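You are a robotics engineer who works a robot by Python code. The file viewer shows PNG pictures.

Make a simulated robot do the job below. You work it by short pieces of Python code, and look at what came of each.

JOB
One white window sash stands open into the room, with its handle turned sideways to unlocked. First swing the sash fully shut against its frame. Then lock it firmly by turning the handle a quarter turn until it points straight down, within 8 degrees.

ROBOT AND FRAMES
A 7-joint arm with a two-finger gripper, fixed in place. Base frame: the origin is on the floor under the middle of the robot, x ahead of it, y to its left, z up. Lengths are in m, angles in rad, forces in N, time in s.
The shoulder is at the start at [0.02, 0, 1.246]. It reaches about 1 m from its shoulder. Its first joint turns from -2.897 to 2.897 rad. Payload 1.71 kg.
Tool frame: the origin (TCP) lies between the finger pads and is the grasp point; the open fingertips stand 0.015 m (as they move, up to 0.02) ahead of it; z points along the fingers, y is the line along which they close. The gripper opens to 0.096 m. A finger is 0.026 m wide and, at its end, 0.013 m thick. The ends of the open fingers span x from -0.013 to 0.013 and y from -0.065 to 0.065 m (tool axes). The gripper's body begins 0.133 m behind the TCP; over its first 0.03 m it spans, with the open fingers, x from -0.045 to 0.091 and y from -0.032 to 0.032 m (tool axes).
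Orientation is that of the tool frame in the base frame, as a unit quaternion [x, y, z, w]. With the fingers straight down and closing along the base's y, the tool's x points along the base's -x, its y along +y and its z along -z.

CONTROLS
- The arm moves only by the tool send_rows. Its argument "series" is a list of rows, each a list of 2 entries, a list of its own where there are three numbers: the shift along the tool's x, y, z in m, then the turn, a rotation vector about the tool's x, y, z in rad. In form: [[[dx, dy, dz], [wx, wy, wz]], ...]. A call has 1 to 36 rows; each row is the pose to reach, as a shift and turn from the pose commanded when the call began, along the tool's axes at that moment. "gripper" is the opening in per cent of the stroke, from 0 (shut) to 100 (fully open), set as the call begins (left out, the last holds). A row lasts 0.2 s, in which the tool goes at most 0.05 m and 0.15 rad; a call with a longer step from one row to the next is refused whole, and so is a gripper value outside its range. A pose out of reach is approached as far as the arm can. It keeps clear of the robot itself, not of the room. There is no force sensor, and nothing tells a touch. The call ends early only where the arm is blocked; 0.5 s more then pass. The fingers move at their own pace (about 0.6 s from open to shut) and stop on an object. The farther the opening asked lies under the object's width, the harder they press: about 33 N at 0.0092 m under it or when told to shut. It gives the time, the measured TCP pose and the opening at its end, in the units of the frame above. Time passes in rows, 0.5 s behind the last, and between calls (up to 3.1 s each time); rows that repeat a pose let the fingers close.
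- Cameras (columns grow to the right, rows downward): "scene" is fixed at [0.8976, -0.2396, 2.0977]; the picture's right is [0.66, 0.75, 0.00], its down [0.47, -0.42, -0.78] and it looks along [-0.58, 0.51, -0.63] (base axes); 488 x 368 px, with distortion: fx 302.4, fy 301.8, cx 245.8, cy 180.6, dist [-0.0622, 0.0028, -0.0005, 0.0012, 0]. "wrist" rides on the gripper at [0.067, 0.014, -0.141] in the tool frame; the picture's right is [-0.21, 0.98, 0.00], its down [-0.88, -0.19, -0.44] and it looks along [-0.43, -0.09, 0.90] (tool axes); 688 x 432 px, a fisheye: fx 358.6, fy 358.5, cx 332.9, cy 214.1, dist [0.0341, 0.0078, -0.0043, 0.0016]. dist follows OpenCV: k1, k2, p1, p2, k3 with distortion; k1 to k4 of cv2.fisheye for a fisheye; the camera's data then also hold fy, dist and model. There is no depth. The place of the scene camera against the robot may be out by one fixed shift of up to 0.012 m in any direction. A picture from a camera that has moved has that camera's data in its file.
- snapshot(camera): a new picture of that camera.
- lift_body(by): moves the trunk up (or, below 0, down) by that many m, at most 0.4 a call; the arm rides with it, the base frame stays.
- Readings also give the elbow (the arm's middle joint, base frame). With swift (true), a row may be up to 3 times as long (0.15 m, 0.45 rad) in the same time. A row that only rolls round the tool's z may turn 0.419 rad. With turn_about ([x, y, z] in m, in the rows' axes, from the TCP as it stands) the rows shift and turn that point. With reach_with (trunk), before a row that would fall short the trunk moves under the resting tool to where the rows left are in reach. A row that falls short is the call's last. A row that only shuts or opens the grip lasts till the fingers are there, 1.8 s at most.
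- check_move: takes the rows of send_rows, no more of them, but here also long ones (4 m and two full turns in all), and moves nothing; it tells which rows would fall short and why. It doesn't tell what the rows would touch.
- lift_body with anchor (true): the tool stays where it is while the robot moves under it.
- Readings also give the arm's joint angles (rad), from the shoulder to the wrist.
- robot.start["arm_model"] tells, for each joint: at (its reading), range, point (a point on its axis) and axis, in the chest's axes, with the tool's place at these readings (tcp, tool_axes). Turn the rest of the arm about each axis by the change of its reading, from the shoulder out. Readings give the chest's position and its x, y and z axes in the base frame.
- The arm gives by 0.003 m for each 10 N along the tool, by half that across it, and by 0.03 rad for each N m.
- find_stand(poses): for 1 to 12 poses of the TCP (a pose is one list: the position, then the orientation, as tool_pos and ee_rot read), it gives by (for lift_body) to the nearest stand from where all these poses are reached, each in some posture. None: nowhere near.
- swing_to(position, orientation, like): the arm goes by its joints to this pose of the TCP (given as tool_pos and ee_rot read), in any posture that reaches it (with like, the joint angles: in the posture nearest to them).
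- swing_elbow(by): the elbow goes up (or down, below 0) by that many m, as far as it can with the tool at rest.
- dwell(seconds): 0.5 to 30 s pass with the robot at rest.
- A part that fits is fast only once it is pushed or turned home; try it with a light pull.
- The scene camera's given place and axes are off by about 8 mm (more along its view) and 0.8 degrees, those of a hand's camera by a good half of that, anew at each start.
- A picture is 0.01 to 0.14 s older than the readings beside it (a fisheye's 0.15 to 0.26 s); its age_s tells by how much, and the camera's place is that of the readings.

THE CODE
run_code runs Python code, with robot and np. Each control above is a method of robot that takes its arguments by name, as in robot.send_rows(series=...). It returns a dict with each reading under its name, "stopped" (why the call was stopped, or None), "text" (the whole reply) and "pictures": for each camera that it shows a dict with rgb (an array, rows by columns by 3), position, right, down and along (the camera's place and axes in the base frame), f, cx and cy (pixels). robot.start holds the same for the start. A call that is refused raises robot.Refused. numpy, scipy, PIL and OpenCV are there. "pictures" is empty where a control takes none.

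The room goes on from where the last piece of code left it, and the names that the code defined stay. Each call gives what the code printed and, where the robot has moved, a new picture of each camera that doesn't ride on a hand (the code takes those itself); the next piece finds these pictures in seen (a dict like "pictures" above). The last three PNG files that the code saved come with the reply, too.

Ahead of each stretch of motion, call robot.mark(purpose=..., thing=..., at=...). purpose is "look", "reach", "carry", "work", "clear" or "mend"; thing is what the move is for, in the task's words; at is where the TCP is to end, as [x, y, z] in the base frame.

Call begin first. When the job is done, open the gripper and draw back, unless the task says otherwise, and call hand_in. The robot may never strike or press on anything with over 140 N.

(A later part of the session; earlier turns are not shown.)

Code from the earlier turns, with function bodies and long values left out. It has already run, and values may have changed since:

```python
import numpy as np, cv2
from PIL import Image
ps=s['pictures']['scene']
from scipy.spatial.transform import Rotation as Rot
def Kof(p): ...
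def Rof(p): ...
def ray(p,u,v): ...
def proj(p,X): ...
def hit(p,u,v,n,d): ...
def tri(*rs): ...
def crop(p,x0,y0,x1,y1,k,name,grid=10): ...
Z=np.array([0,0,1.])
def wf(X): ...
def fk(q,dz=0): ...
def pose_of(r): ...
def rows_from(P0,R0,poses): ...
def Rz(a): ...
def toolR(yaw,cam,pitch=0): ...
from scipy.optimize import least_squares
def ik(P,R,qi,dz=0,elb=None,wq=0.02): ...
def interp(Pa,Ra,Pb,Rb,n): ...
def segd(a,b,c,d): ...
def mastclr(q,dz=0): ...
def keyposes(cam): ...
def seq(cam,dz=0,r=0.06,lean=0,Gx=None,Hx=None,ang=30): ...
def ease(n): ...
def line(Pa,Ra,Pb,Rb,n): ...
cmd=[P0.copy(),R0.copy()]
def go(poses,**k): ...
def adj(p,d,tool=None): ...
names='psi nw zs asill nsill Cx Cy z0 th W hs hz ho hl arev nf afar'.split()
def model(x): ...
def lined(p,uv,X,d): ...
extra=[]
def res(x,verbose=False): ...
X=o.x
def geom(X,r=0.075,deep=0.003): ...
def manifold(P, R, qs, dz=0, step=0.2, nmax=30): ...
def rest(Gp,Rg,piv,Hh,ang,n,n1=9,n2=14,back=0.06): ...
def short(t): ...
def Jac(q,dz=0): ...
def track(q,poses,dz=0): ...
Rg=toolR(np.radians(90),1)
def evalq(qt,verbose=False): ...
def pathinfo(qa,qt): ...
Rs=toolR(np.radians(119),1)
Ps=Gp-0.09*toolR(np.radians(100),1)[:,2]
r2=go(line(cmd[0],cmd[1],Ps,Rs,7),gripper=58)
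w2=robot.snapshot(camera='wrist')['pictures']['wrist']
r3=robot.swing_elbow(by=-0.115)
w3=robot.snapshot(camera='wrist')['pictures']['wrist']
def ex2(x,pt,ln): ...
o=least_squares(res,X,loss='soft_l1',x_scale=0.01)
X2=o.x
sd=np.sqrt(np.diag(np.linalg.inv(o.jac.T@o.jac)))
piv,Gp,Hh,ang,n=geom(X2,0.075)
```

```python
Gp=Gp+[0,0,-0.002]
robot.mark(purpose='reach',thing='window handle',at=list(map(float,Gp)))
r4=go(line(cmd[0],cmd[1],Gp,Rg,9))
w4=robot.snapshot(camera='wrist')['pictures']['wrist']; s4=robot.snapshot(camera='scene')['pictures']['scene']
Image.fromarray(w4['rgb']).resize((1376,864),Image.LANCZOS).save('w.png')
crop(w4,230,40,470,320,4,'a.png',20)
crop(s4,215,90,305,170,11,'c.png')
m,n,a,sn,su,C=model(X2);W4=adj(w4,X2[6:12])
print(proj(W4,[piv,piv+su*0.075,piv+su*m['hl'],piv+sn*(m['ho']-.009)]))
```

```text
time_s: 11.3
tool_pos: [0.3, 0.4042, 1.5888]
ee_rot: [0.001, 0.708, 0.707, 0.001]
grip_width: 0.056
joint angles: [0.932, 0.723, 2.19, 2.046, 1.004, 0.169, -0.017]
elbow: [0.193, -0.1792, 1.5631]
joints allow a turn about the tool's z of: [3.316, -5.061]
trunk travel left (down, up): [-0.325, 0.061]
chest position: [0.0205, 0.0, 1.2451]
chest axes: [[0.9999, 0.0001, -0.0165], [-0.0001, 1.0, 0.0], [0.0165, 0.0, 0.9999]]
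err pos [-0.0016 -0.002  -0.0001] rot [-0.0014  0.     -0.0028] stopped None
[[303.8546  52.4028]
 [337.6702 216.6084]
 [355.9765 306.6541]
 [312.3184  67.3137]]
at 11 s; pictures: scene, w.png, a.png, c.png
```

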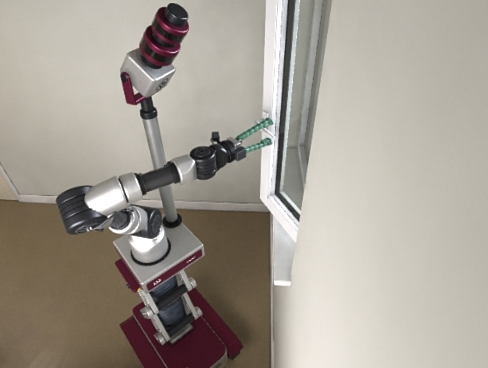

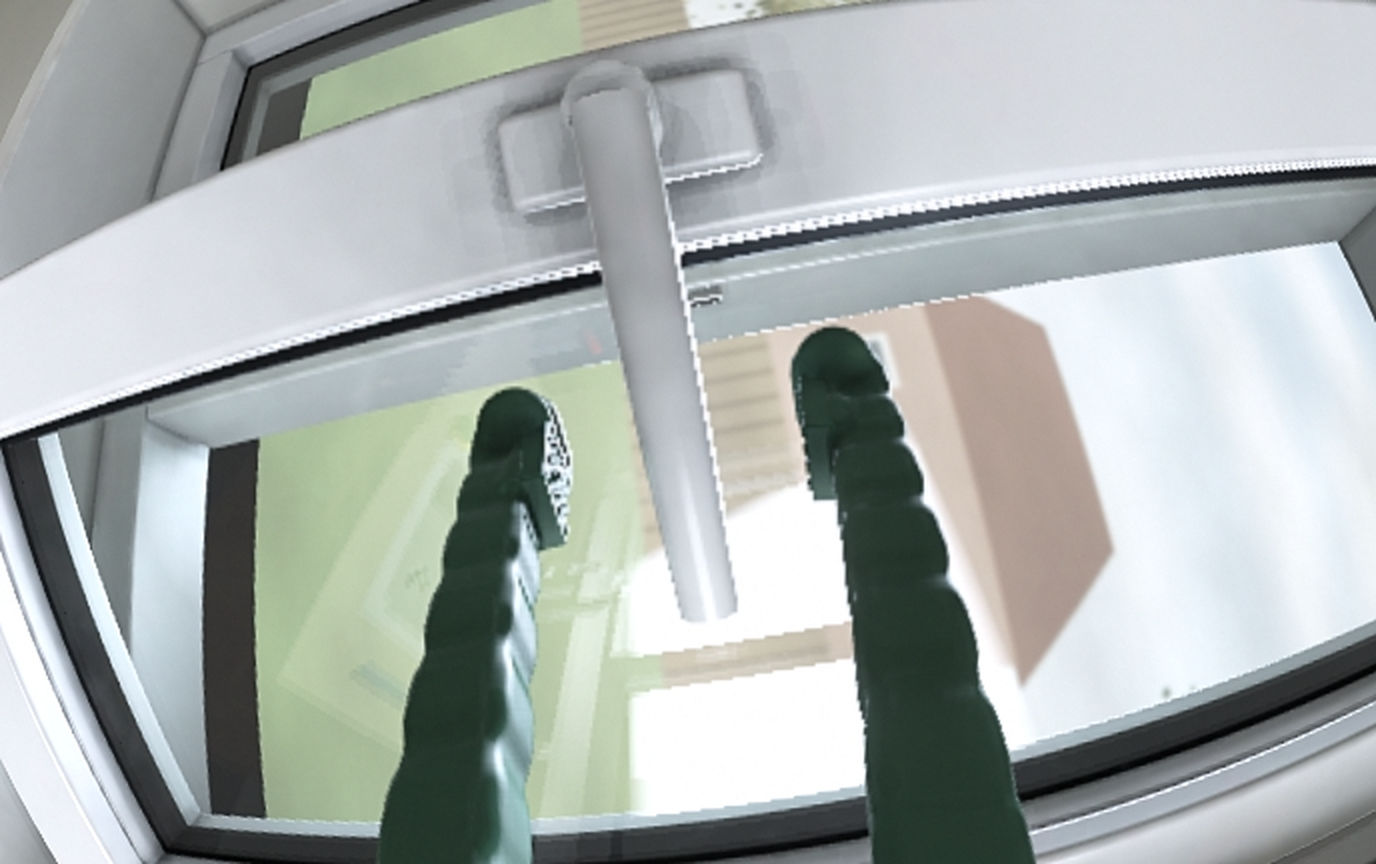

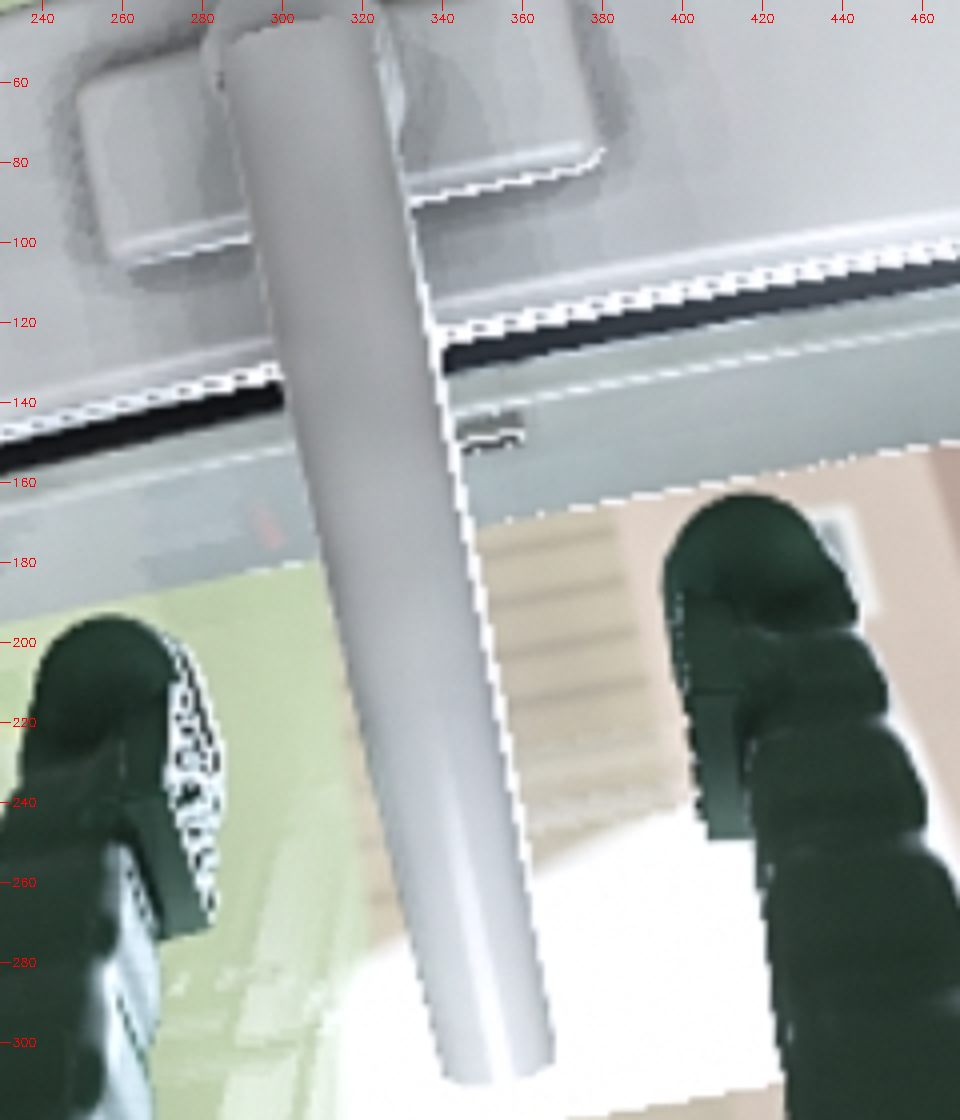

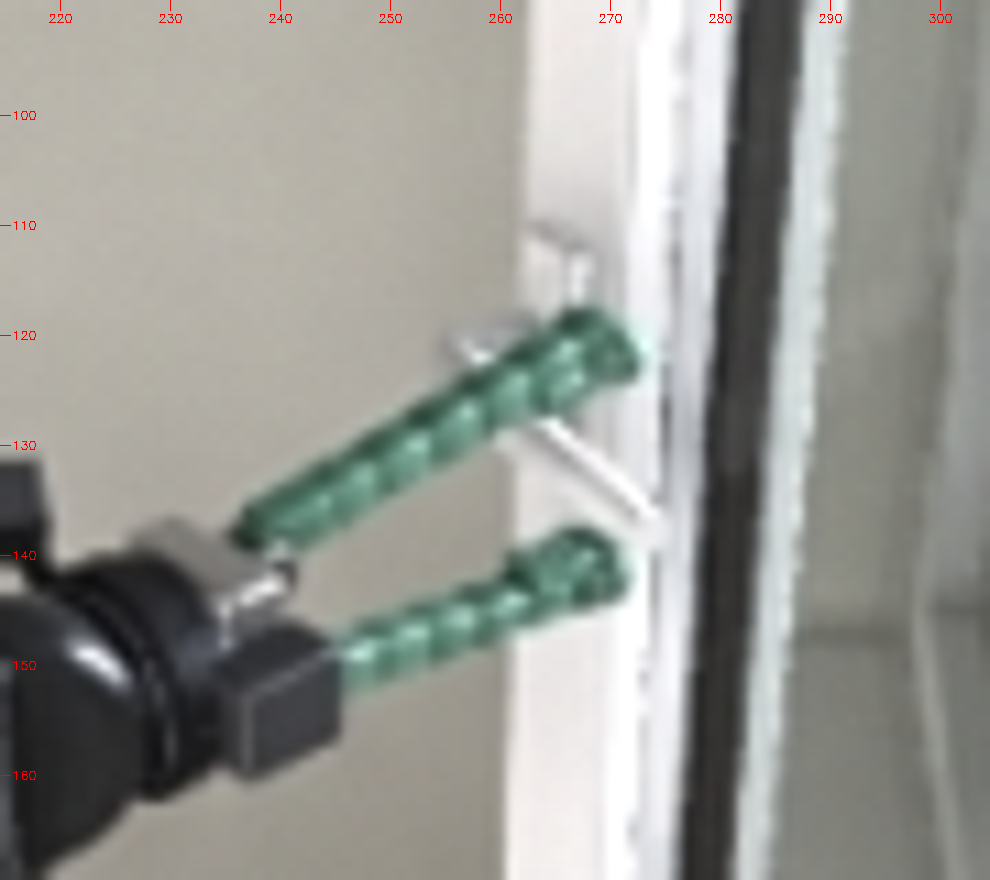

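```python
P4,R4=pose_of(r4)
def ex4(x,pt,ln):
    W=adj(w4,x[6:12]);S=adj(ps,x[:6]);m,n,a,sn,su,C=model(x);hp=C+su*m['hs'];hp[2]=m['hz']
    ln(W,(20,127),C,Z,1.5,'e4');ln(W,(200,51),C,Z,1.5,'e4');ln(W,(400,5),C,Z,1.5,'e4')
    pt(W,hp-sn*0.009,(314,69),1.5,'rose4')
    pt(W,hp-sn*m['ho']+su*m['hl'],(354,307.5),2,'l1_4')
    pt(S,P4+R4@[0,.035,.017],(272.3,122),1,'f4');pt(S,P4+R4@[0,-.035,.017],(271.3,141.5),1,'f4')
extra[:]=[ex2,ex4]
o=least_squares(res,X2,loss='soft_l1',x_scale=0.01);X4=o.x
print(X4[:12],dict(zip(names,X4[12:].round(4))))
piv,Gq,Hh,ang,n=geom(X4,0.075);print(piv,Gq,Hh,np.degrees(ang))
robot.mark(purpose='reach',thing='window handle',at=list(map(float,Gp)))
r5=go([(cmd[0],cmd[1])],gripper=0)
w5=robot.snapshot(camera='wrist')['pictures']['wrist']
Image.fromarray(w5['rgb']).resize((1376,864),Image.LANCZOS).save('w.png')
```

```text
[ 0.0058  0.0016  0.0023 -0.0016  0.0097  0.0121  0.0014 -0.0012 -0.0054
  0.0054 -0.0041 -0.0025] {'psi': np.float64(0.7778), 'nw': np.float64(0.5977), 'zs': np.float64(1.1576), 'asill': np.float64(-0.1978), 'nsill': np.float64(0.5402), 'Cx': np.float64(0.2103), 'Cy': np.float64(0.4697), 'z0': np.float64(1.1977), 'th': np.float64(1.3027), 'W': np.float64(0.3613), 'hs': np.float64(0.0292), 'hz': np.float64(1.5917), 'ho': np.float64(0.0415), 'hl': np.float64(0.1193), 'arev': np.float64(-0.1666), 'nf': np.float64(0.6826), 'afar': np.float64(0.673)}
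[0.2275 0.422  1.5917] [0.3006 0.405  1.5917] [0.5618 0.3701 1.5917] 30.07356882969493
time_s: 12.6
tool_pos: [0.3018, 0.4056, 1.5881]
ee_rot: [0.0, 0.707, 0.707, 0.002]
grip_width: 0.0134
joint angles: [0.927, 0.73, 2.189, 2.049, 1.002, 0.159, -0.024]
elbow: [0.1967, -0.183, 1.5627]
joints allow a turn about the tool's z of: [3.316, -5.061]
trunk travel left (down, up): [-0.325, 0.061]
chest position: [0.021, 0.0003, 1.245]
chest axes: [[0.9999, 0.0001, -0.0169], [-0.0001, 1.0, -0.0002], [0.0169, 0.0002, 0.9999]]
err pos [ 0.0002 -0.0006 -0.0008] rot [-0.     -0.0028 -0.0028] stopped None
at 13 s; pictures: scene, w.png
```

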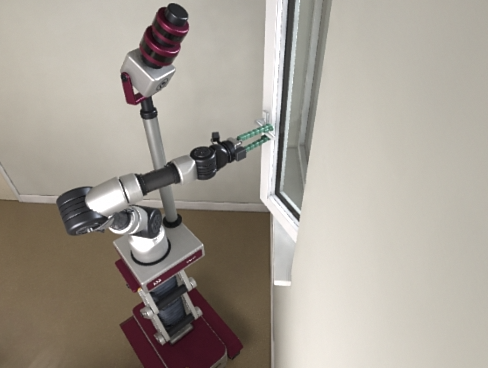

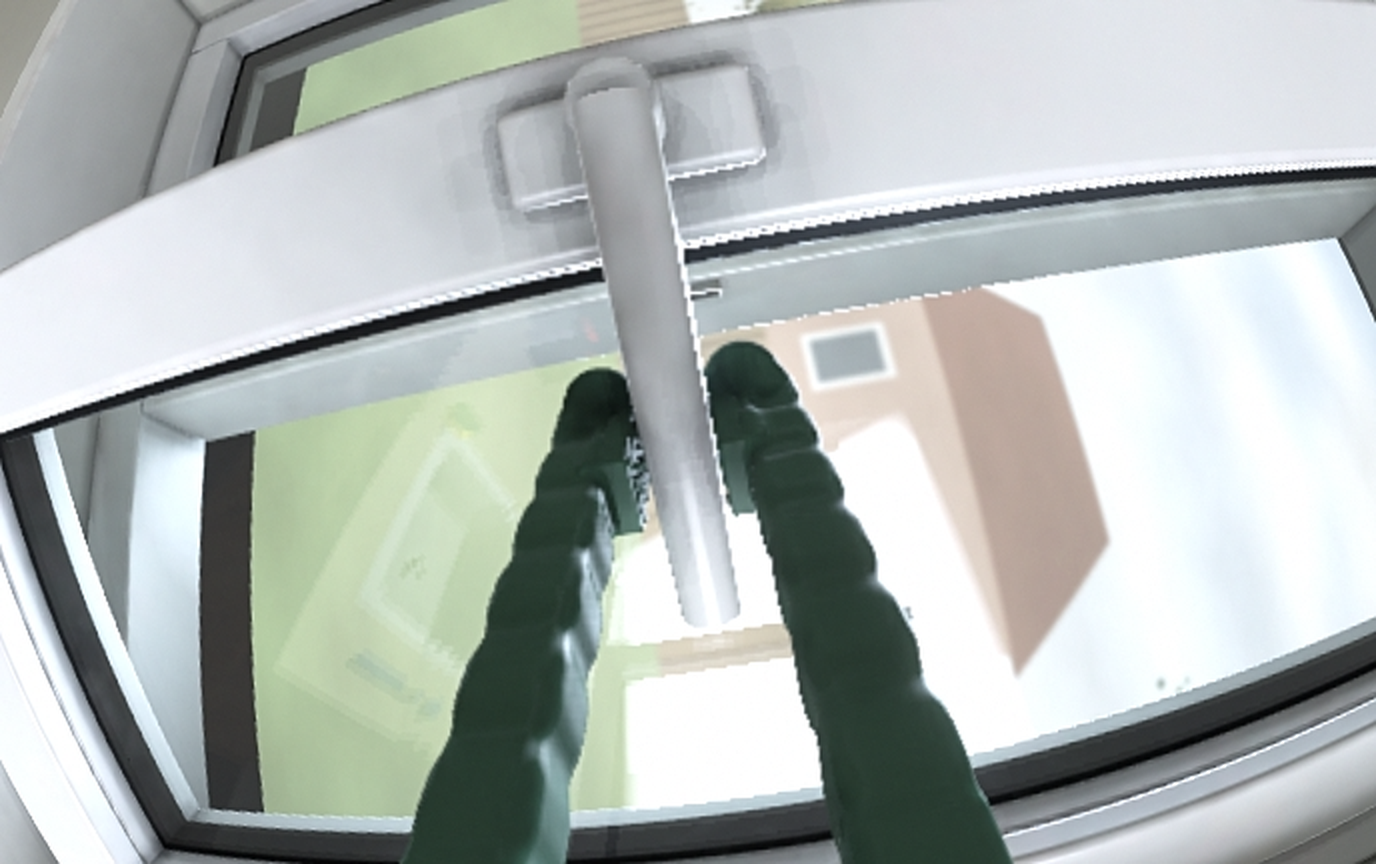

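```python
piv[2]=1.588;Hh[2]=1.588
Pg,Rgr=cmd[0].copy(),cmd[1].copy();Pg[2]=1.5882
def swingpose(th):
    M=Rz(-th);return Hh+M@(Pg-Hh),M@Rgr
v=np.array([.3,.7,1,1,1,1,1,.9,.7,.5,.35,.25,.15]);ths=np.cumsum(v)/v.sum()*(ang+np.radians(1.0))
path=[swingpose(t) for t in ths]
robot.mark(purpose='work',thing='window sash',at=list(map(float,path[-1][0])))
r6=go(path)
P6,R6=pose_of(r6);d0=Pg-Hh;d1=P6-Hh
print('swung',np.degrees(np.arctan2(d0[1],d0[0])-np.arctan2(d1[1],d1[0])),'radius',np.linalg.norm(d0[:2]),np.linalg.norm(d1[:2]),'err n,a',(P6-cmd[0])@n,(P6-cmd[0])@a)
w6=robot.snapshot(camera='wrist')['pictures']['wrist']; s6=robot.snapshot(camera='scene')['pictures']['scene']
Image.fromarray(w6['rgb']).resize((1376,864),Image.LANCZOS).save('w.png')
crop(s6,230,0,350,220,5,'c.png',20)
```

```text
time_s: 15.5
tool_pos: [0.3497, 0.5315, 1.587]
ee_rot: [0.187, 0.68, 0.684, 0.187]
grip_width: 0.0134
joint angles: [0.314, 0.552, 1.906, 1.901, 0.892, -0.686, 0.182]
elbow: [0.2188, -0.0251, 1.595]
joints allow a turn about the tool's z of: [3.84, -4.538]
trunk travel left (down, up): [-0.325, 0.061]
chest position: [0.0193, -0.0004, 1.2454]
chest axes: [[0.9999, 0.0, -0.0157], [0.0, 1.0, 0.0002], [0.0157, -0.0002, 0.9999]]
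err pos [-0.0079 -0.0038 -0.0012] rot [ 0.0054 -0.0015  0.0071] stopped None
swung 29.378317446865914 radius 0.2626859646221815 0.2665382733194441 err n,a -0.00825543317001578 0.002813694596061974
at 15 s; pictures: scene, w.png, c.png
```

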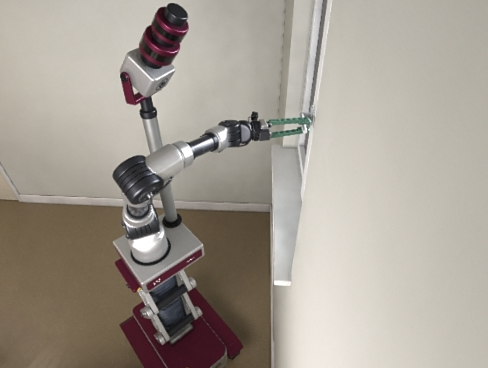

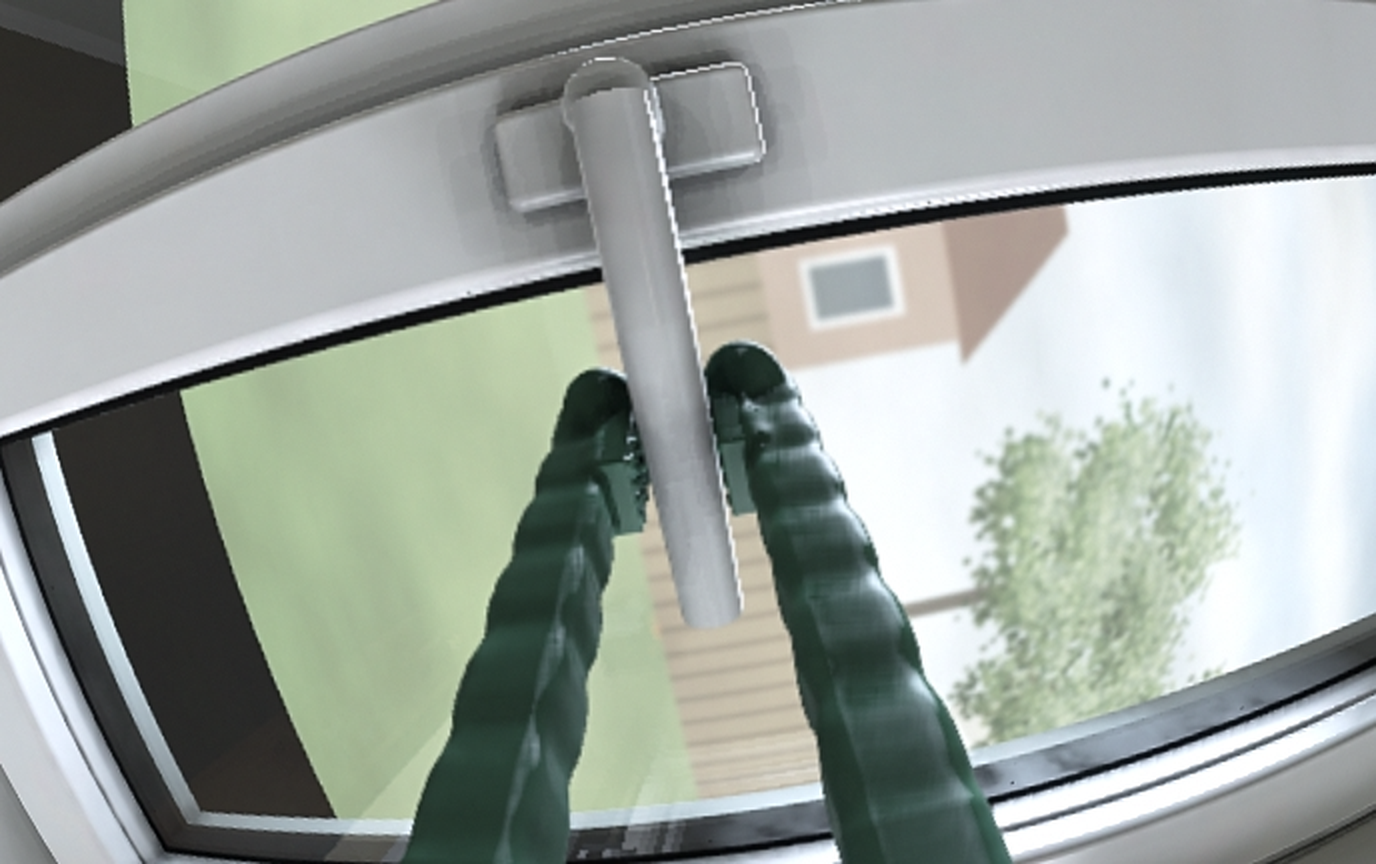

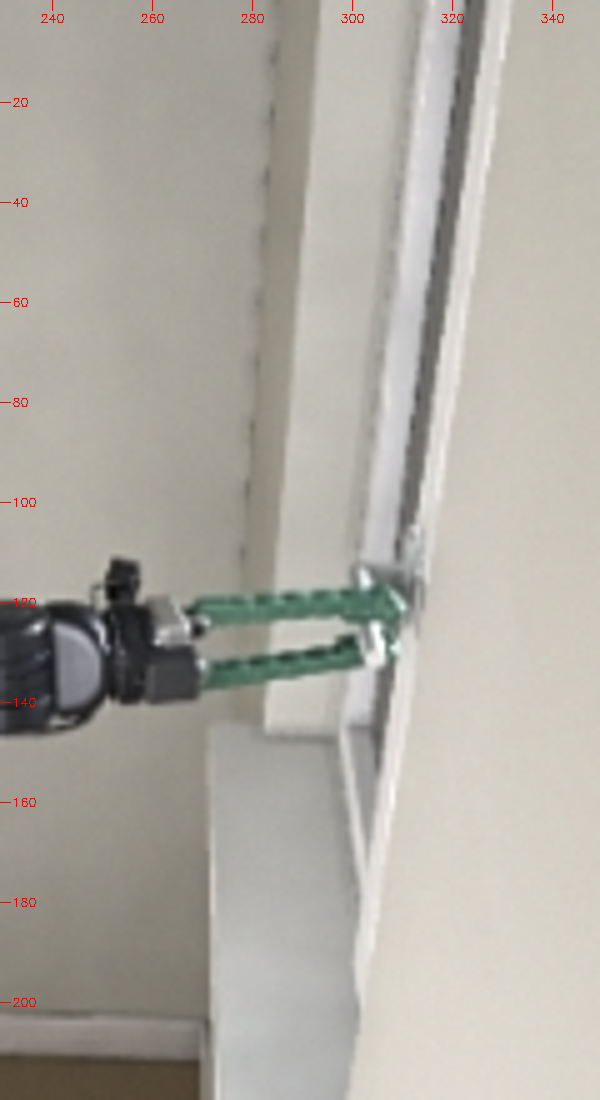

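```python
m,n,a,sn,su,C=model(X4);S=adj(ps,X4[:6])
crop(s6,280,90,330,220,8,'c.png')
for deg in (27,28,29,30,31):
    M=Rz(-np.radians(deg));H0=Hh.copy();H0[2]=C[2];Cc=H0+M@(C-H0)
    print(deg,proj(S,[Cc,Cc+Z*0.39,Cc+Z*0.6,Cc+M@su*0.1]).round(1).tolist(),Cc@n)
d=np.abs(w6['rgb'].astype(int)-w5['rgb']).astype(np.uint8)
both=np.vstack([w5['rgb'][10:130,230:400],w6['rgb'][10:130,230:400]])
Image.fromarray(both).resize((850,1200),Image.BICUBIC).save('a.png')
```

```text
27 [[296.2, 192.1], [306.8, 112.9], [314.2, 54.9], [299.2, 207.6]] 0.6433398239859558
28 [[297.6, 192.1], [308.5, 112.9], [316.2, 54.9], [300.2, 207.6]] 0.6497113055090573
29 [[299.0, 192.1], [310.2, 112.9], [318.1, 54.9], [301.3, 207.6]] 0.6560858999637263
30 [[300.4, 192.2], [311.9, 113.0], [320.1, 55.0], [302.4, 207.7]] 0.6624616655867398
31 [[301.9, 192.2], [313.7, 113.0], [322.0, 55.0], [303.5, 207.7]] 0.6688366602581257
at 15 s; pictures: c.png, a.png
```

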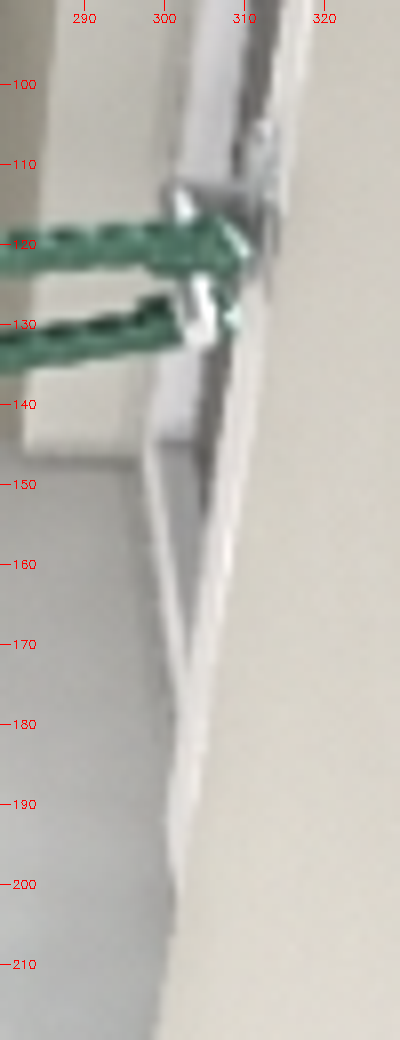

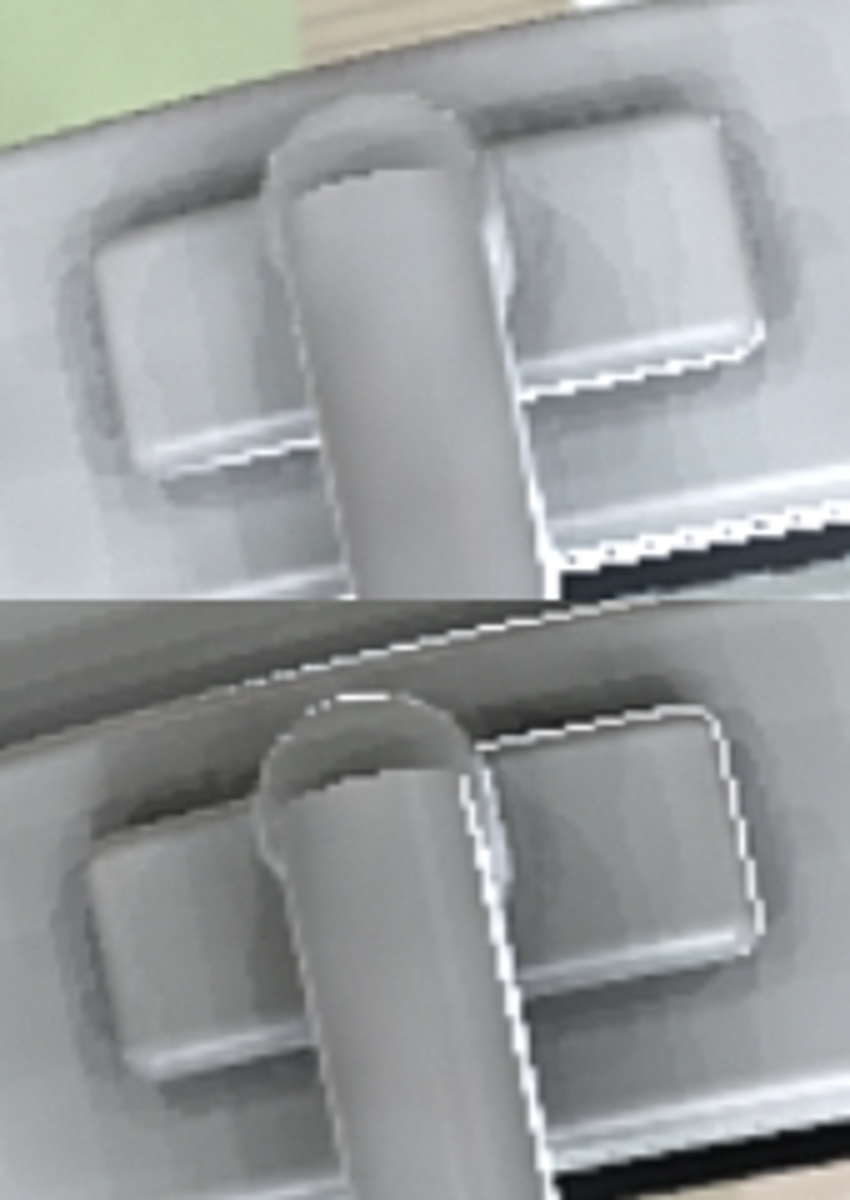

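```python
P5,R5=pose_of(r5)
nn=np.array([np.cos(np.radians(44.7)),np.sin(np.radians(44.7)),0]);aa=np.array([-nn[1],nn[0],0])
pv=P6+Rz(-np.radians(29.8))@(piv-P5);pv[2]=1.588
Pc=P6+nn*0.011;Pc[2]=1.5878;Rc=cmd[1].copy()
print(pv,(Pc-pv)@aa,(Pc-pv)@nn)
def turnpose(deg,relax=0):
    M=Rot.from_rotvec(nn*np.radians(deg)).as_matrix();return pv+M@(Pc-pv)-nn*relax,M@Rc
ts=ease(17)*93
path=[(Pc,Rc)]+[turnpose(t,0.005*np.clip((t-65)/28,0,1)) for t in ts]
t=robot.check_move(series=rows_from(cmd[0],cmd[1],path))['text'];print(t,path[-1][0])
if t.startswith('every'):
    robot.mark(purpose='work',thing='window handle',at=list(map(float,path[-1][0])))
    r7=go(path)
    P7,R7=pose_of(r7);d=P7-pv
    print('TCP angle',np.degrees(np.arctan2(-d[2],-d@aa)),'r',np.hypot(d[2],d@aa),'n',P7@nn,P6@nn,'roll',np.degrees(Rot.from_matrix(R7@R6.T).as_rotvec()@nn))
    w7=robot.snapshot(camera='wrist')['pictures']['wrist']; s7=robot.snapshot(camera='scene')['pictures']['scene']
    Image.fromarray(w7['rgb']).resize((1376,864),Image.LANCZOS).save('w.png')
    crop(s7,260,90,340,220,8,'c.png')
```

```text
[0.2934 0.5826 1.588 ] -0.07595472113000021 0.015057197720602529
every row is in reach [0.2976 0.5927 1.5122]
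time_s: 19.4
tool_pos: [0.2992, 0.5834, 1.5137]
ee_rot: [0.576, 0.214, 0.726, -0.308]
grip_width: 0.0154
joint angles: [-0.433, 1.208, 1.871, 1.998, 0.178, -1.716, 1.454]
elbow: [0.3454, 0.1904, 1.399]
joints allow a turn about the tool's z of: [2.443, -5.585]
trunk travel left (down, up): [-0.325, 0.061]
chest position: [0.0219, -0.0022, 1.2445]
chest axes: [[0.9998, 0.0, -0.0174], [0.0001, 1.0, 0.0017], [0.0174, -0.0017, 0.9998]]
err pos [ 0.0016 -0.0093  0.0015] rot [-0.0066 -0.005  -0.012 ] stopped None
TCP angle 87.27007231081485 r 0.07438441639954745 n 0.6230316722024474 0.6224208605571683 roll 92.3692023090201
at 19 s; pictures: scene, w.png, c.png
```

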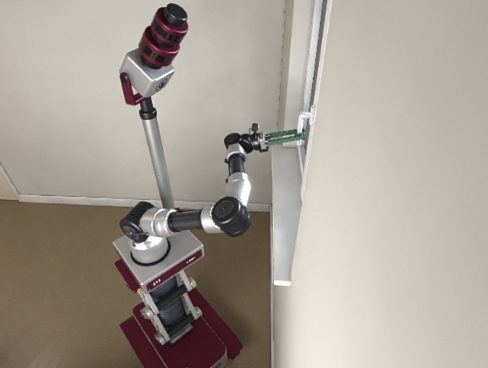

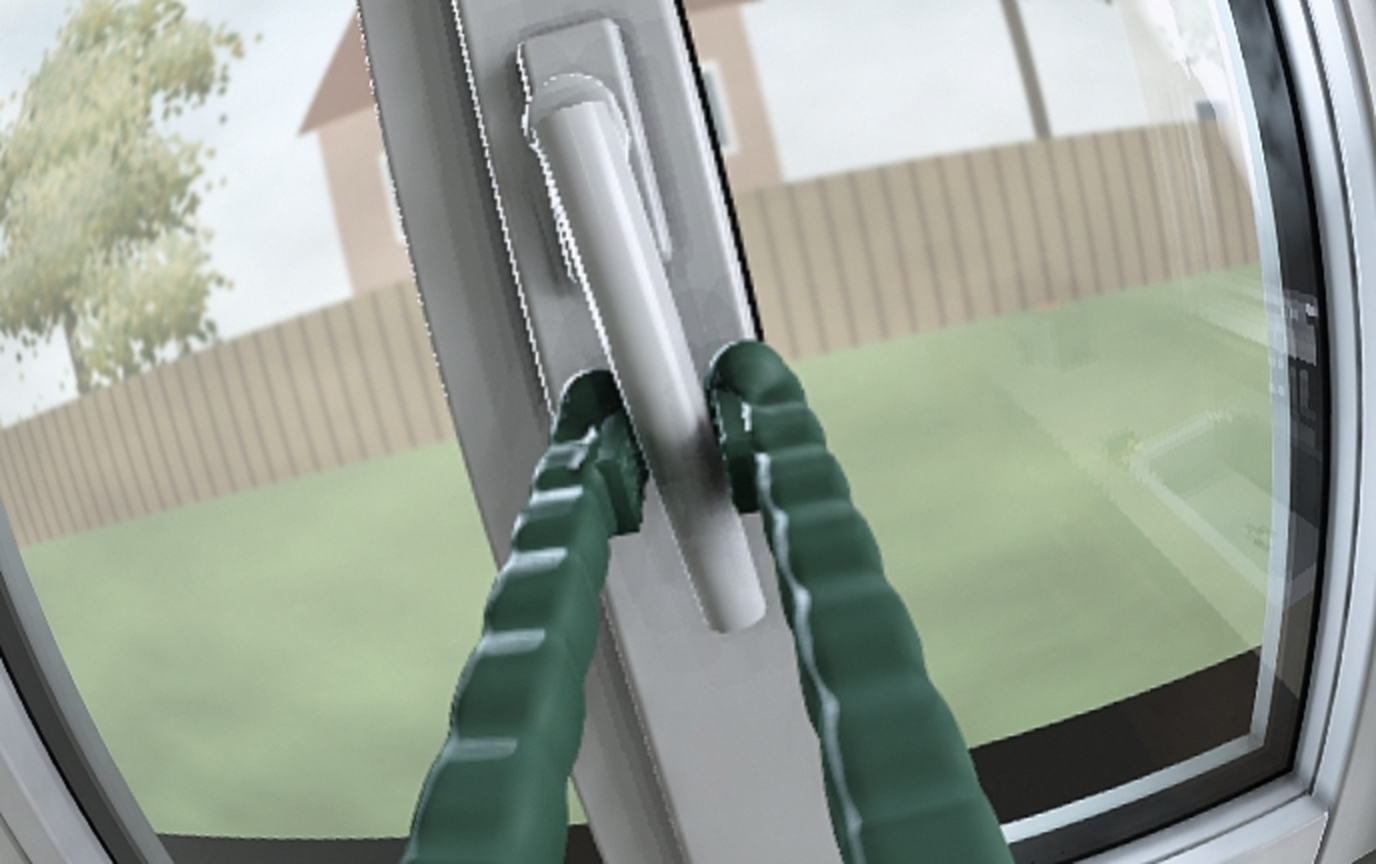

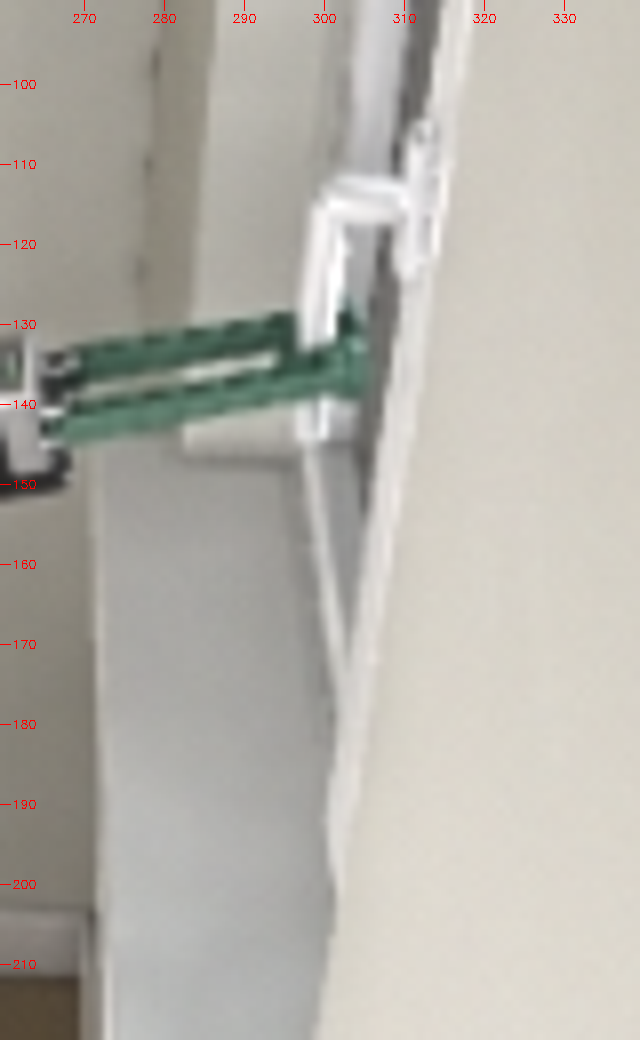

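```python
crop(w7,210,0,400,170,6,'a.png',20)
crop(w7,290,200,430,340,6,'b.png',20)
W7=adj(w7,X4[6:12]);dl=P7@nn-0.004;df=dl+0.0415
def ab(uv,d,W):
    h=hit(W,*uv,nn,d);return np.array([h@aa,h[2]])
def ang_of(u0,u1,d,W):
    e=ab(u1,d,W)-ab(u0,d,W);return np.degrees(np.arctan2(-e[0],-e[1]))
print('sash left edge',ang_of((227,5),(275,205),df,W7),ang_of((227,5),(328,380),df,W7))
print('glass edge',ang_of((339,2),(381,168),df+0.01,W7))
print('lever',ang_of((284.5,55),(368,311),dl,W7),ab((284.5,55),dl,W7),ab((368,311),dl,W7),pv@aa)
W5=adj(w5,X4[6:12])
h0=hit(W5,305,47,sn,sn@piv);h1=hit(W5,355,310,sn,sn@piv);print('lever before',np.degrees(np.arctan2((h1-h0)[2],(h1-h0)@su)),h0,h1)
```

```text
sash left edge -0.5758499572137267 -0.27524193494765026
glass edge -0.030613748376984412
lever 3.8878065753999556 [0.2055 1.5863] [0.1972 1.4644] 0.2077675139206624
lever before -0.43745087693223184 [0.2259 0.4224 1.591 ] [0.3441 0.39   1.5901]
at 19 s; pictures: a.png, b.png
```

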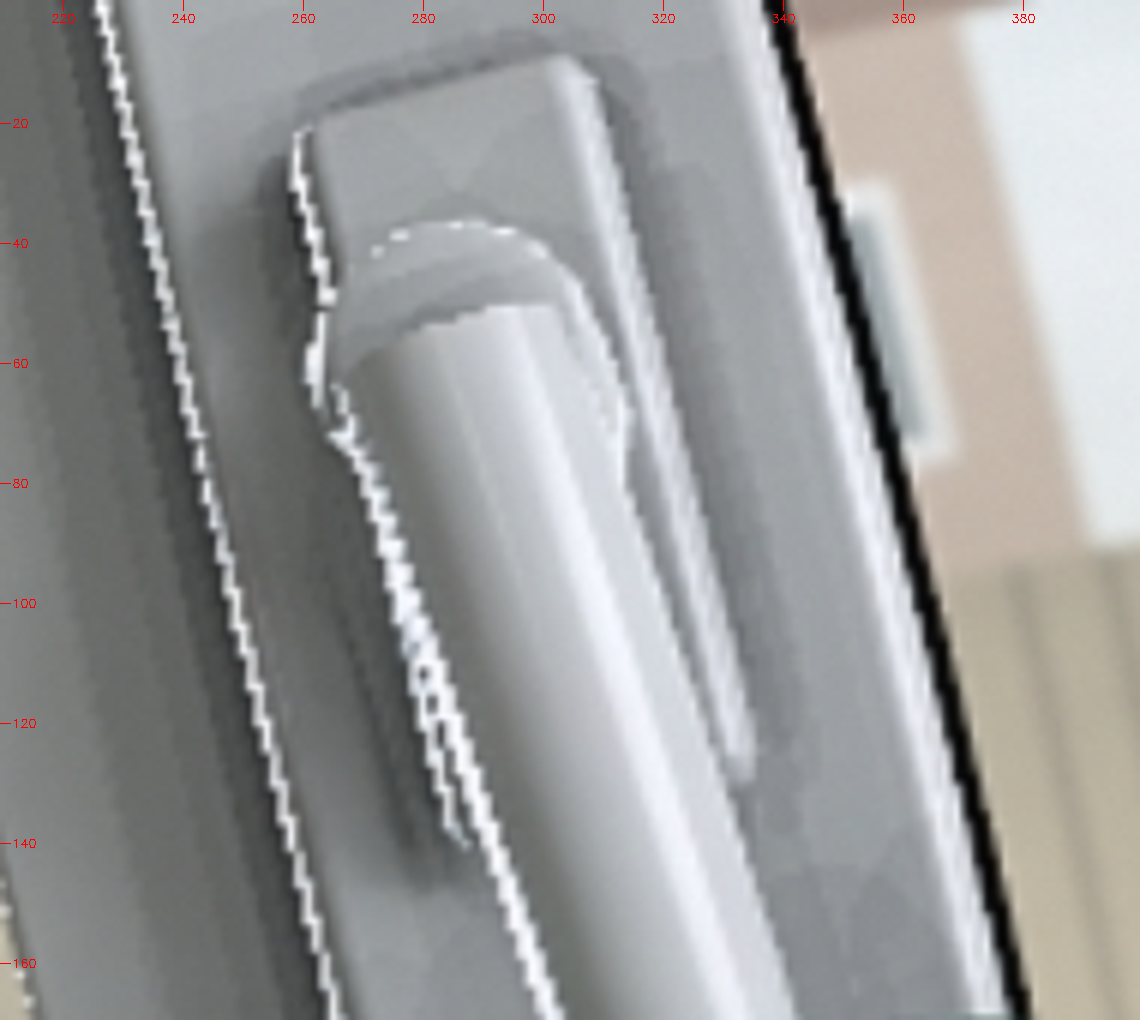

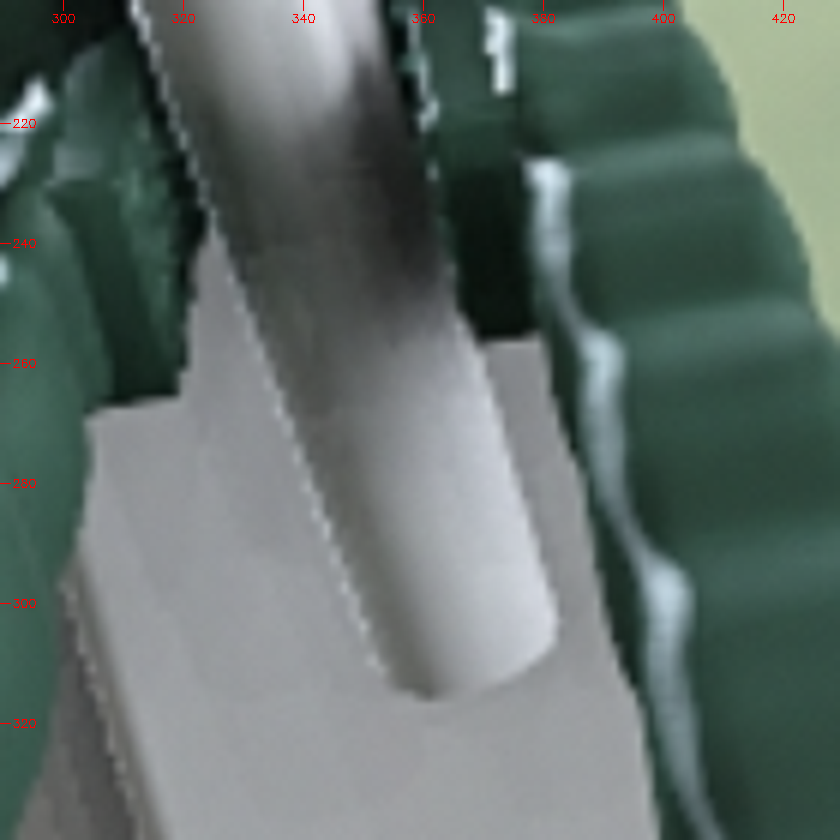

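```python
Rend=cmd[1].copy()
path=[(turnpose(t,0.005+0.002*(t-93)/4)[0],Rend) for t in (94.3,95.9,97)]
robot.mark(purpose='work',thing='window handle',at=list(map(float,path[-1][0])))
r8=go(path)
P8,R8=pose_of(r8);d=P8-pv
print('TCP angle',np.degrees(np.arctan2(-d[2],-d@aa)),'n',P8@nn,'lag',(cmd[0]-P8)@aa)
w8=robot.snapshot(camera='wrist')['pictures']['wrist']
crop(w8,210,0,430,340,3,'a.png',20)
```

```text
time_s: 20.4
tool_pos: [0.2971, 0.5869, 1.5136]
ee_rot: [0.577, 0.214, 0.725, -0.31]
grip_width: 0.0141
joint angles: [-0.447, 1.206, 1.868, 1.99, 0.176, -1.719, 1.456]
elbow: [0.3412, 0.1966, 1.4016]
joints allow a turn about the tool's z of: [2.443, -5.585]
trunk travel left (down, up): [-0.325, 0.061]
chest position: [0.0224, -0.0018, 1.2445]
chest axes: [[0.9998, 0.0, -0.0178], [0.0001, 1.0, 0.0014], [0.0178, -0.0014, 0.9998]]
err pos [ 0.0046 -0.0081  0.001 ] rot [-0.0054 -0.0015 -0.0089] stopped None
TCP angle 90.32508159072599 n 0.6240008747671508 lag 0.0090329301325663
at 20 s; pictures: scene, a.png
```

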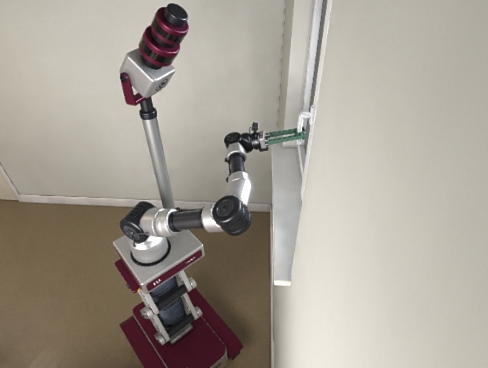

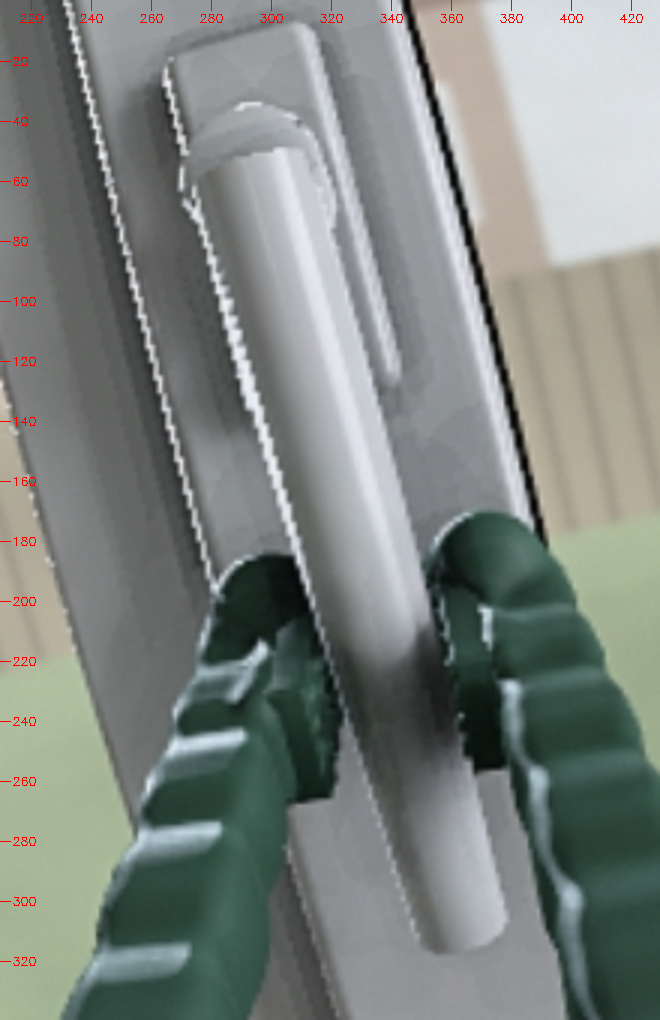

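```python
W8=adj(w8,X4[6:12]);dl=P8@nn-0.004
a8=ang_of((292.5,54),(364,310),dl,W8);print('lever from straight down',a8,'edge',ang_of((232.5,3),(281,194),dl+.0415,W8))
Pr=P8.copy();Pback=Pr-0.13*Rend[:,2]
pathA=[(Pr,Rend),(Pr,Rend)];pathB=line(Pr,Rend,Pback,Rend,7)
t=robot.check_move(series=rows_from(cmd[0],cmd[1],pathA+pathB))['text'];print(t)
if abs(a8)<3 and t.startswith('every'):
    robot.mark(purpose='clear',thing='window handle',at=list(map(float,Pback)))
    r9=go(pathA+pathB,gripper=100)
    w9=robot.snapshot(camera='wrist')['pictures']['wrist']; s9=robot.snapshot(camera='scene')['pictures']['scene']
    Image.fromarray(w9['rgb']).resize((1376,864),Image.LANCZOS).save('w.png')
    crop(s9,260,90,340,220,8,'c.png')
    crop(w9,260,20,400,220,5,'a.png',10)
```

```text
lever from straight down 1.2851531599147847 edge 0.035922139198728636
every row is in reach
time_s: 23.4
tool_pos: [0.2075, 0.4988, 1.4821]
ee_rot: [0.575, 0.214, 0.723, -0.318]
grip_width: 0.0962
joint angles: [-0.45, 1.023, 1.836, 2.33, 0.377, -2.053, 1.705]
elbow: [0.3099, 0.1812, 1.4661]
joints allow a turn about the tool's z of: [1.222, -4.538]
trunk travel left (down, up): [-0.325, 0.061]
chest position: [0.0215, -0.0004, 1.2439]
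chest axes: [[0.9999, 0.0, -0.0169], [0.0, 1.0, 0.0], [0.0169, 0.0, 0.9999]]
err pos [ 0.0011 -0.0007  0.0004] rot [0.0042 0.0013 0.0048] stopped None
at 23 s; pictures: scene, w.png, c.png, a.png
```

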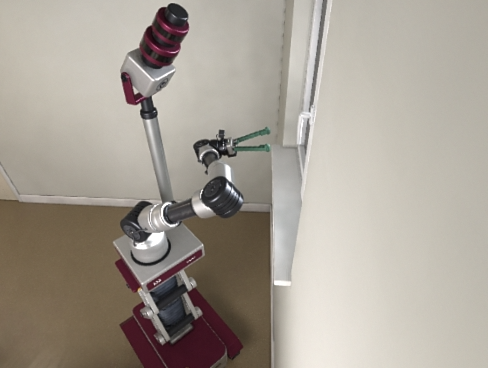

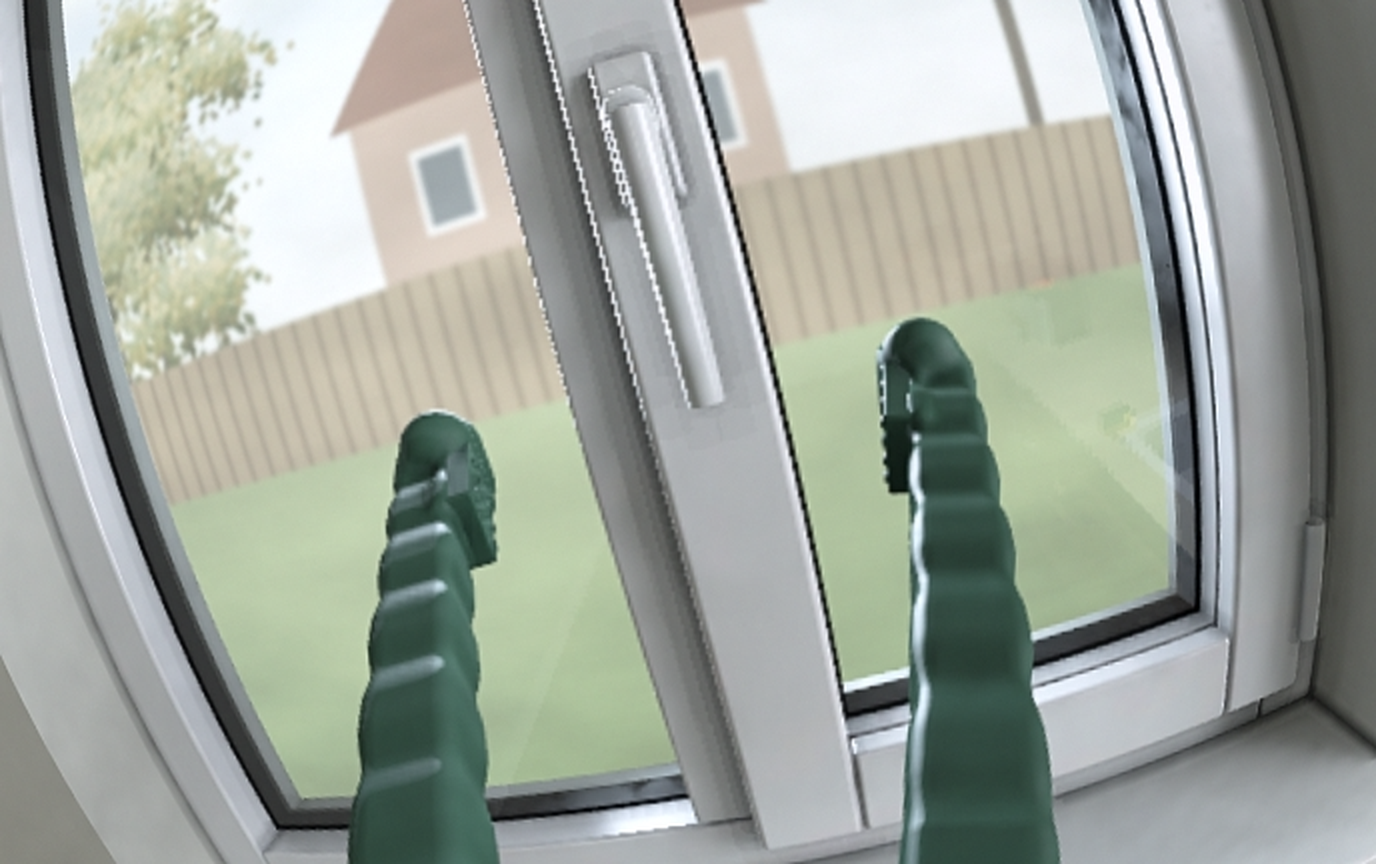

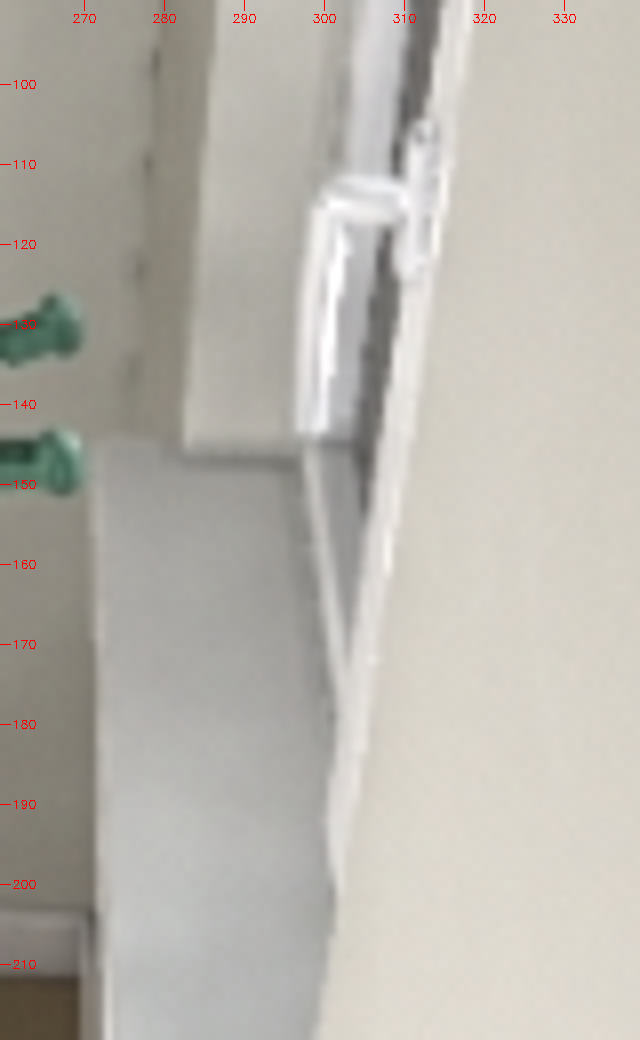

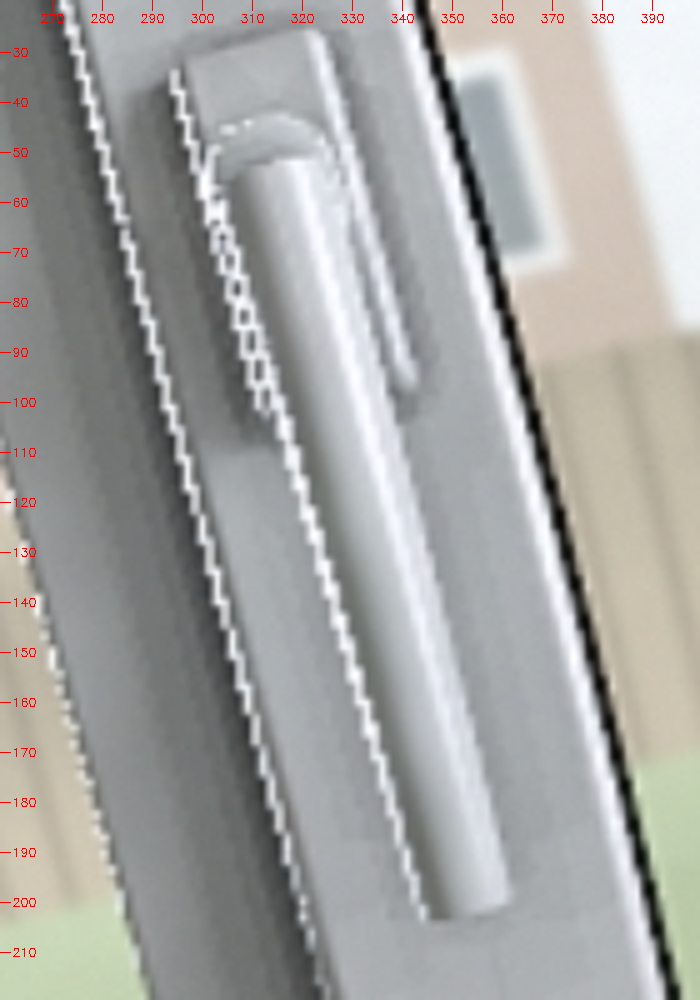

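```python
W9=adj(w9,X4[6:12])
print('lever',ang_of((314.5,53),(353,201.5),dl,W9),'edge',ang_of((273,2),(325,217),dl+.0415,W9))
def edge_u(p,rows):
    out=[]
    for v in rows:
        g=p['rgb'][v-2:v+3].astype(float).mean((0,2));u0=int(round(320.1-(v-55)*0.1415))
        seg=g[u0-3:u0+4];dg=np.clip(np.diff(seg),0,None);out.append(u0-3+0.5+(dg*np.arange(6)).sum()/dg.sum())
    return np.round(out,2)
for nm,p in(('pressed',s6),('turned',s7),('released',s9)):print(nm,edge_u(p,(20,40,60,80,95)))
```

```text
lever -0.2935178395595489 edge -1.4070176033231334
pressed [324.37 321.6  319.   316.16 314.27]
turned [324.36 321.55 319.   316.16 314.2 ]
released [324.31 321.59 318.99 316.15 314.22]
at 23 s; pictures: none, as the robot has not moved
```

Request:
hand_in()

```text
Handed in.
```

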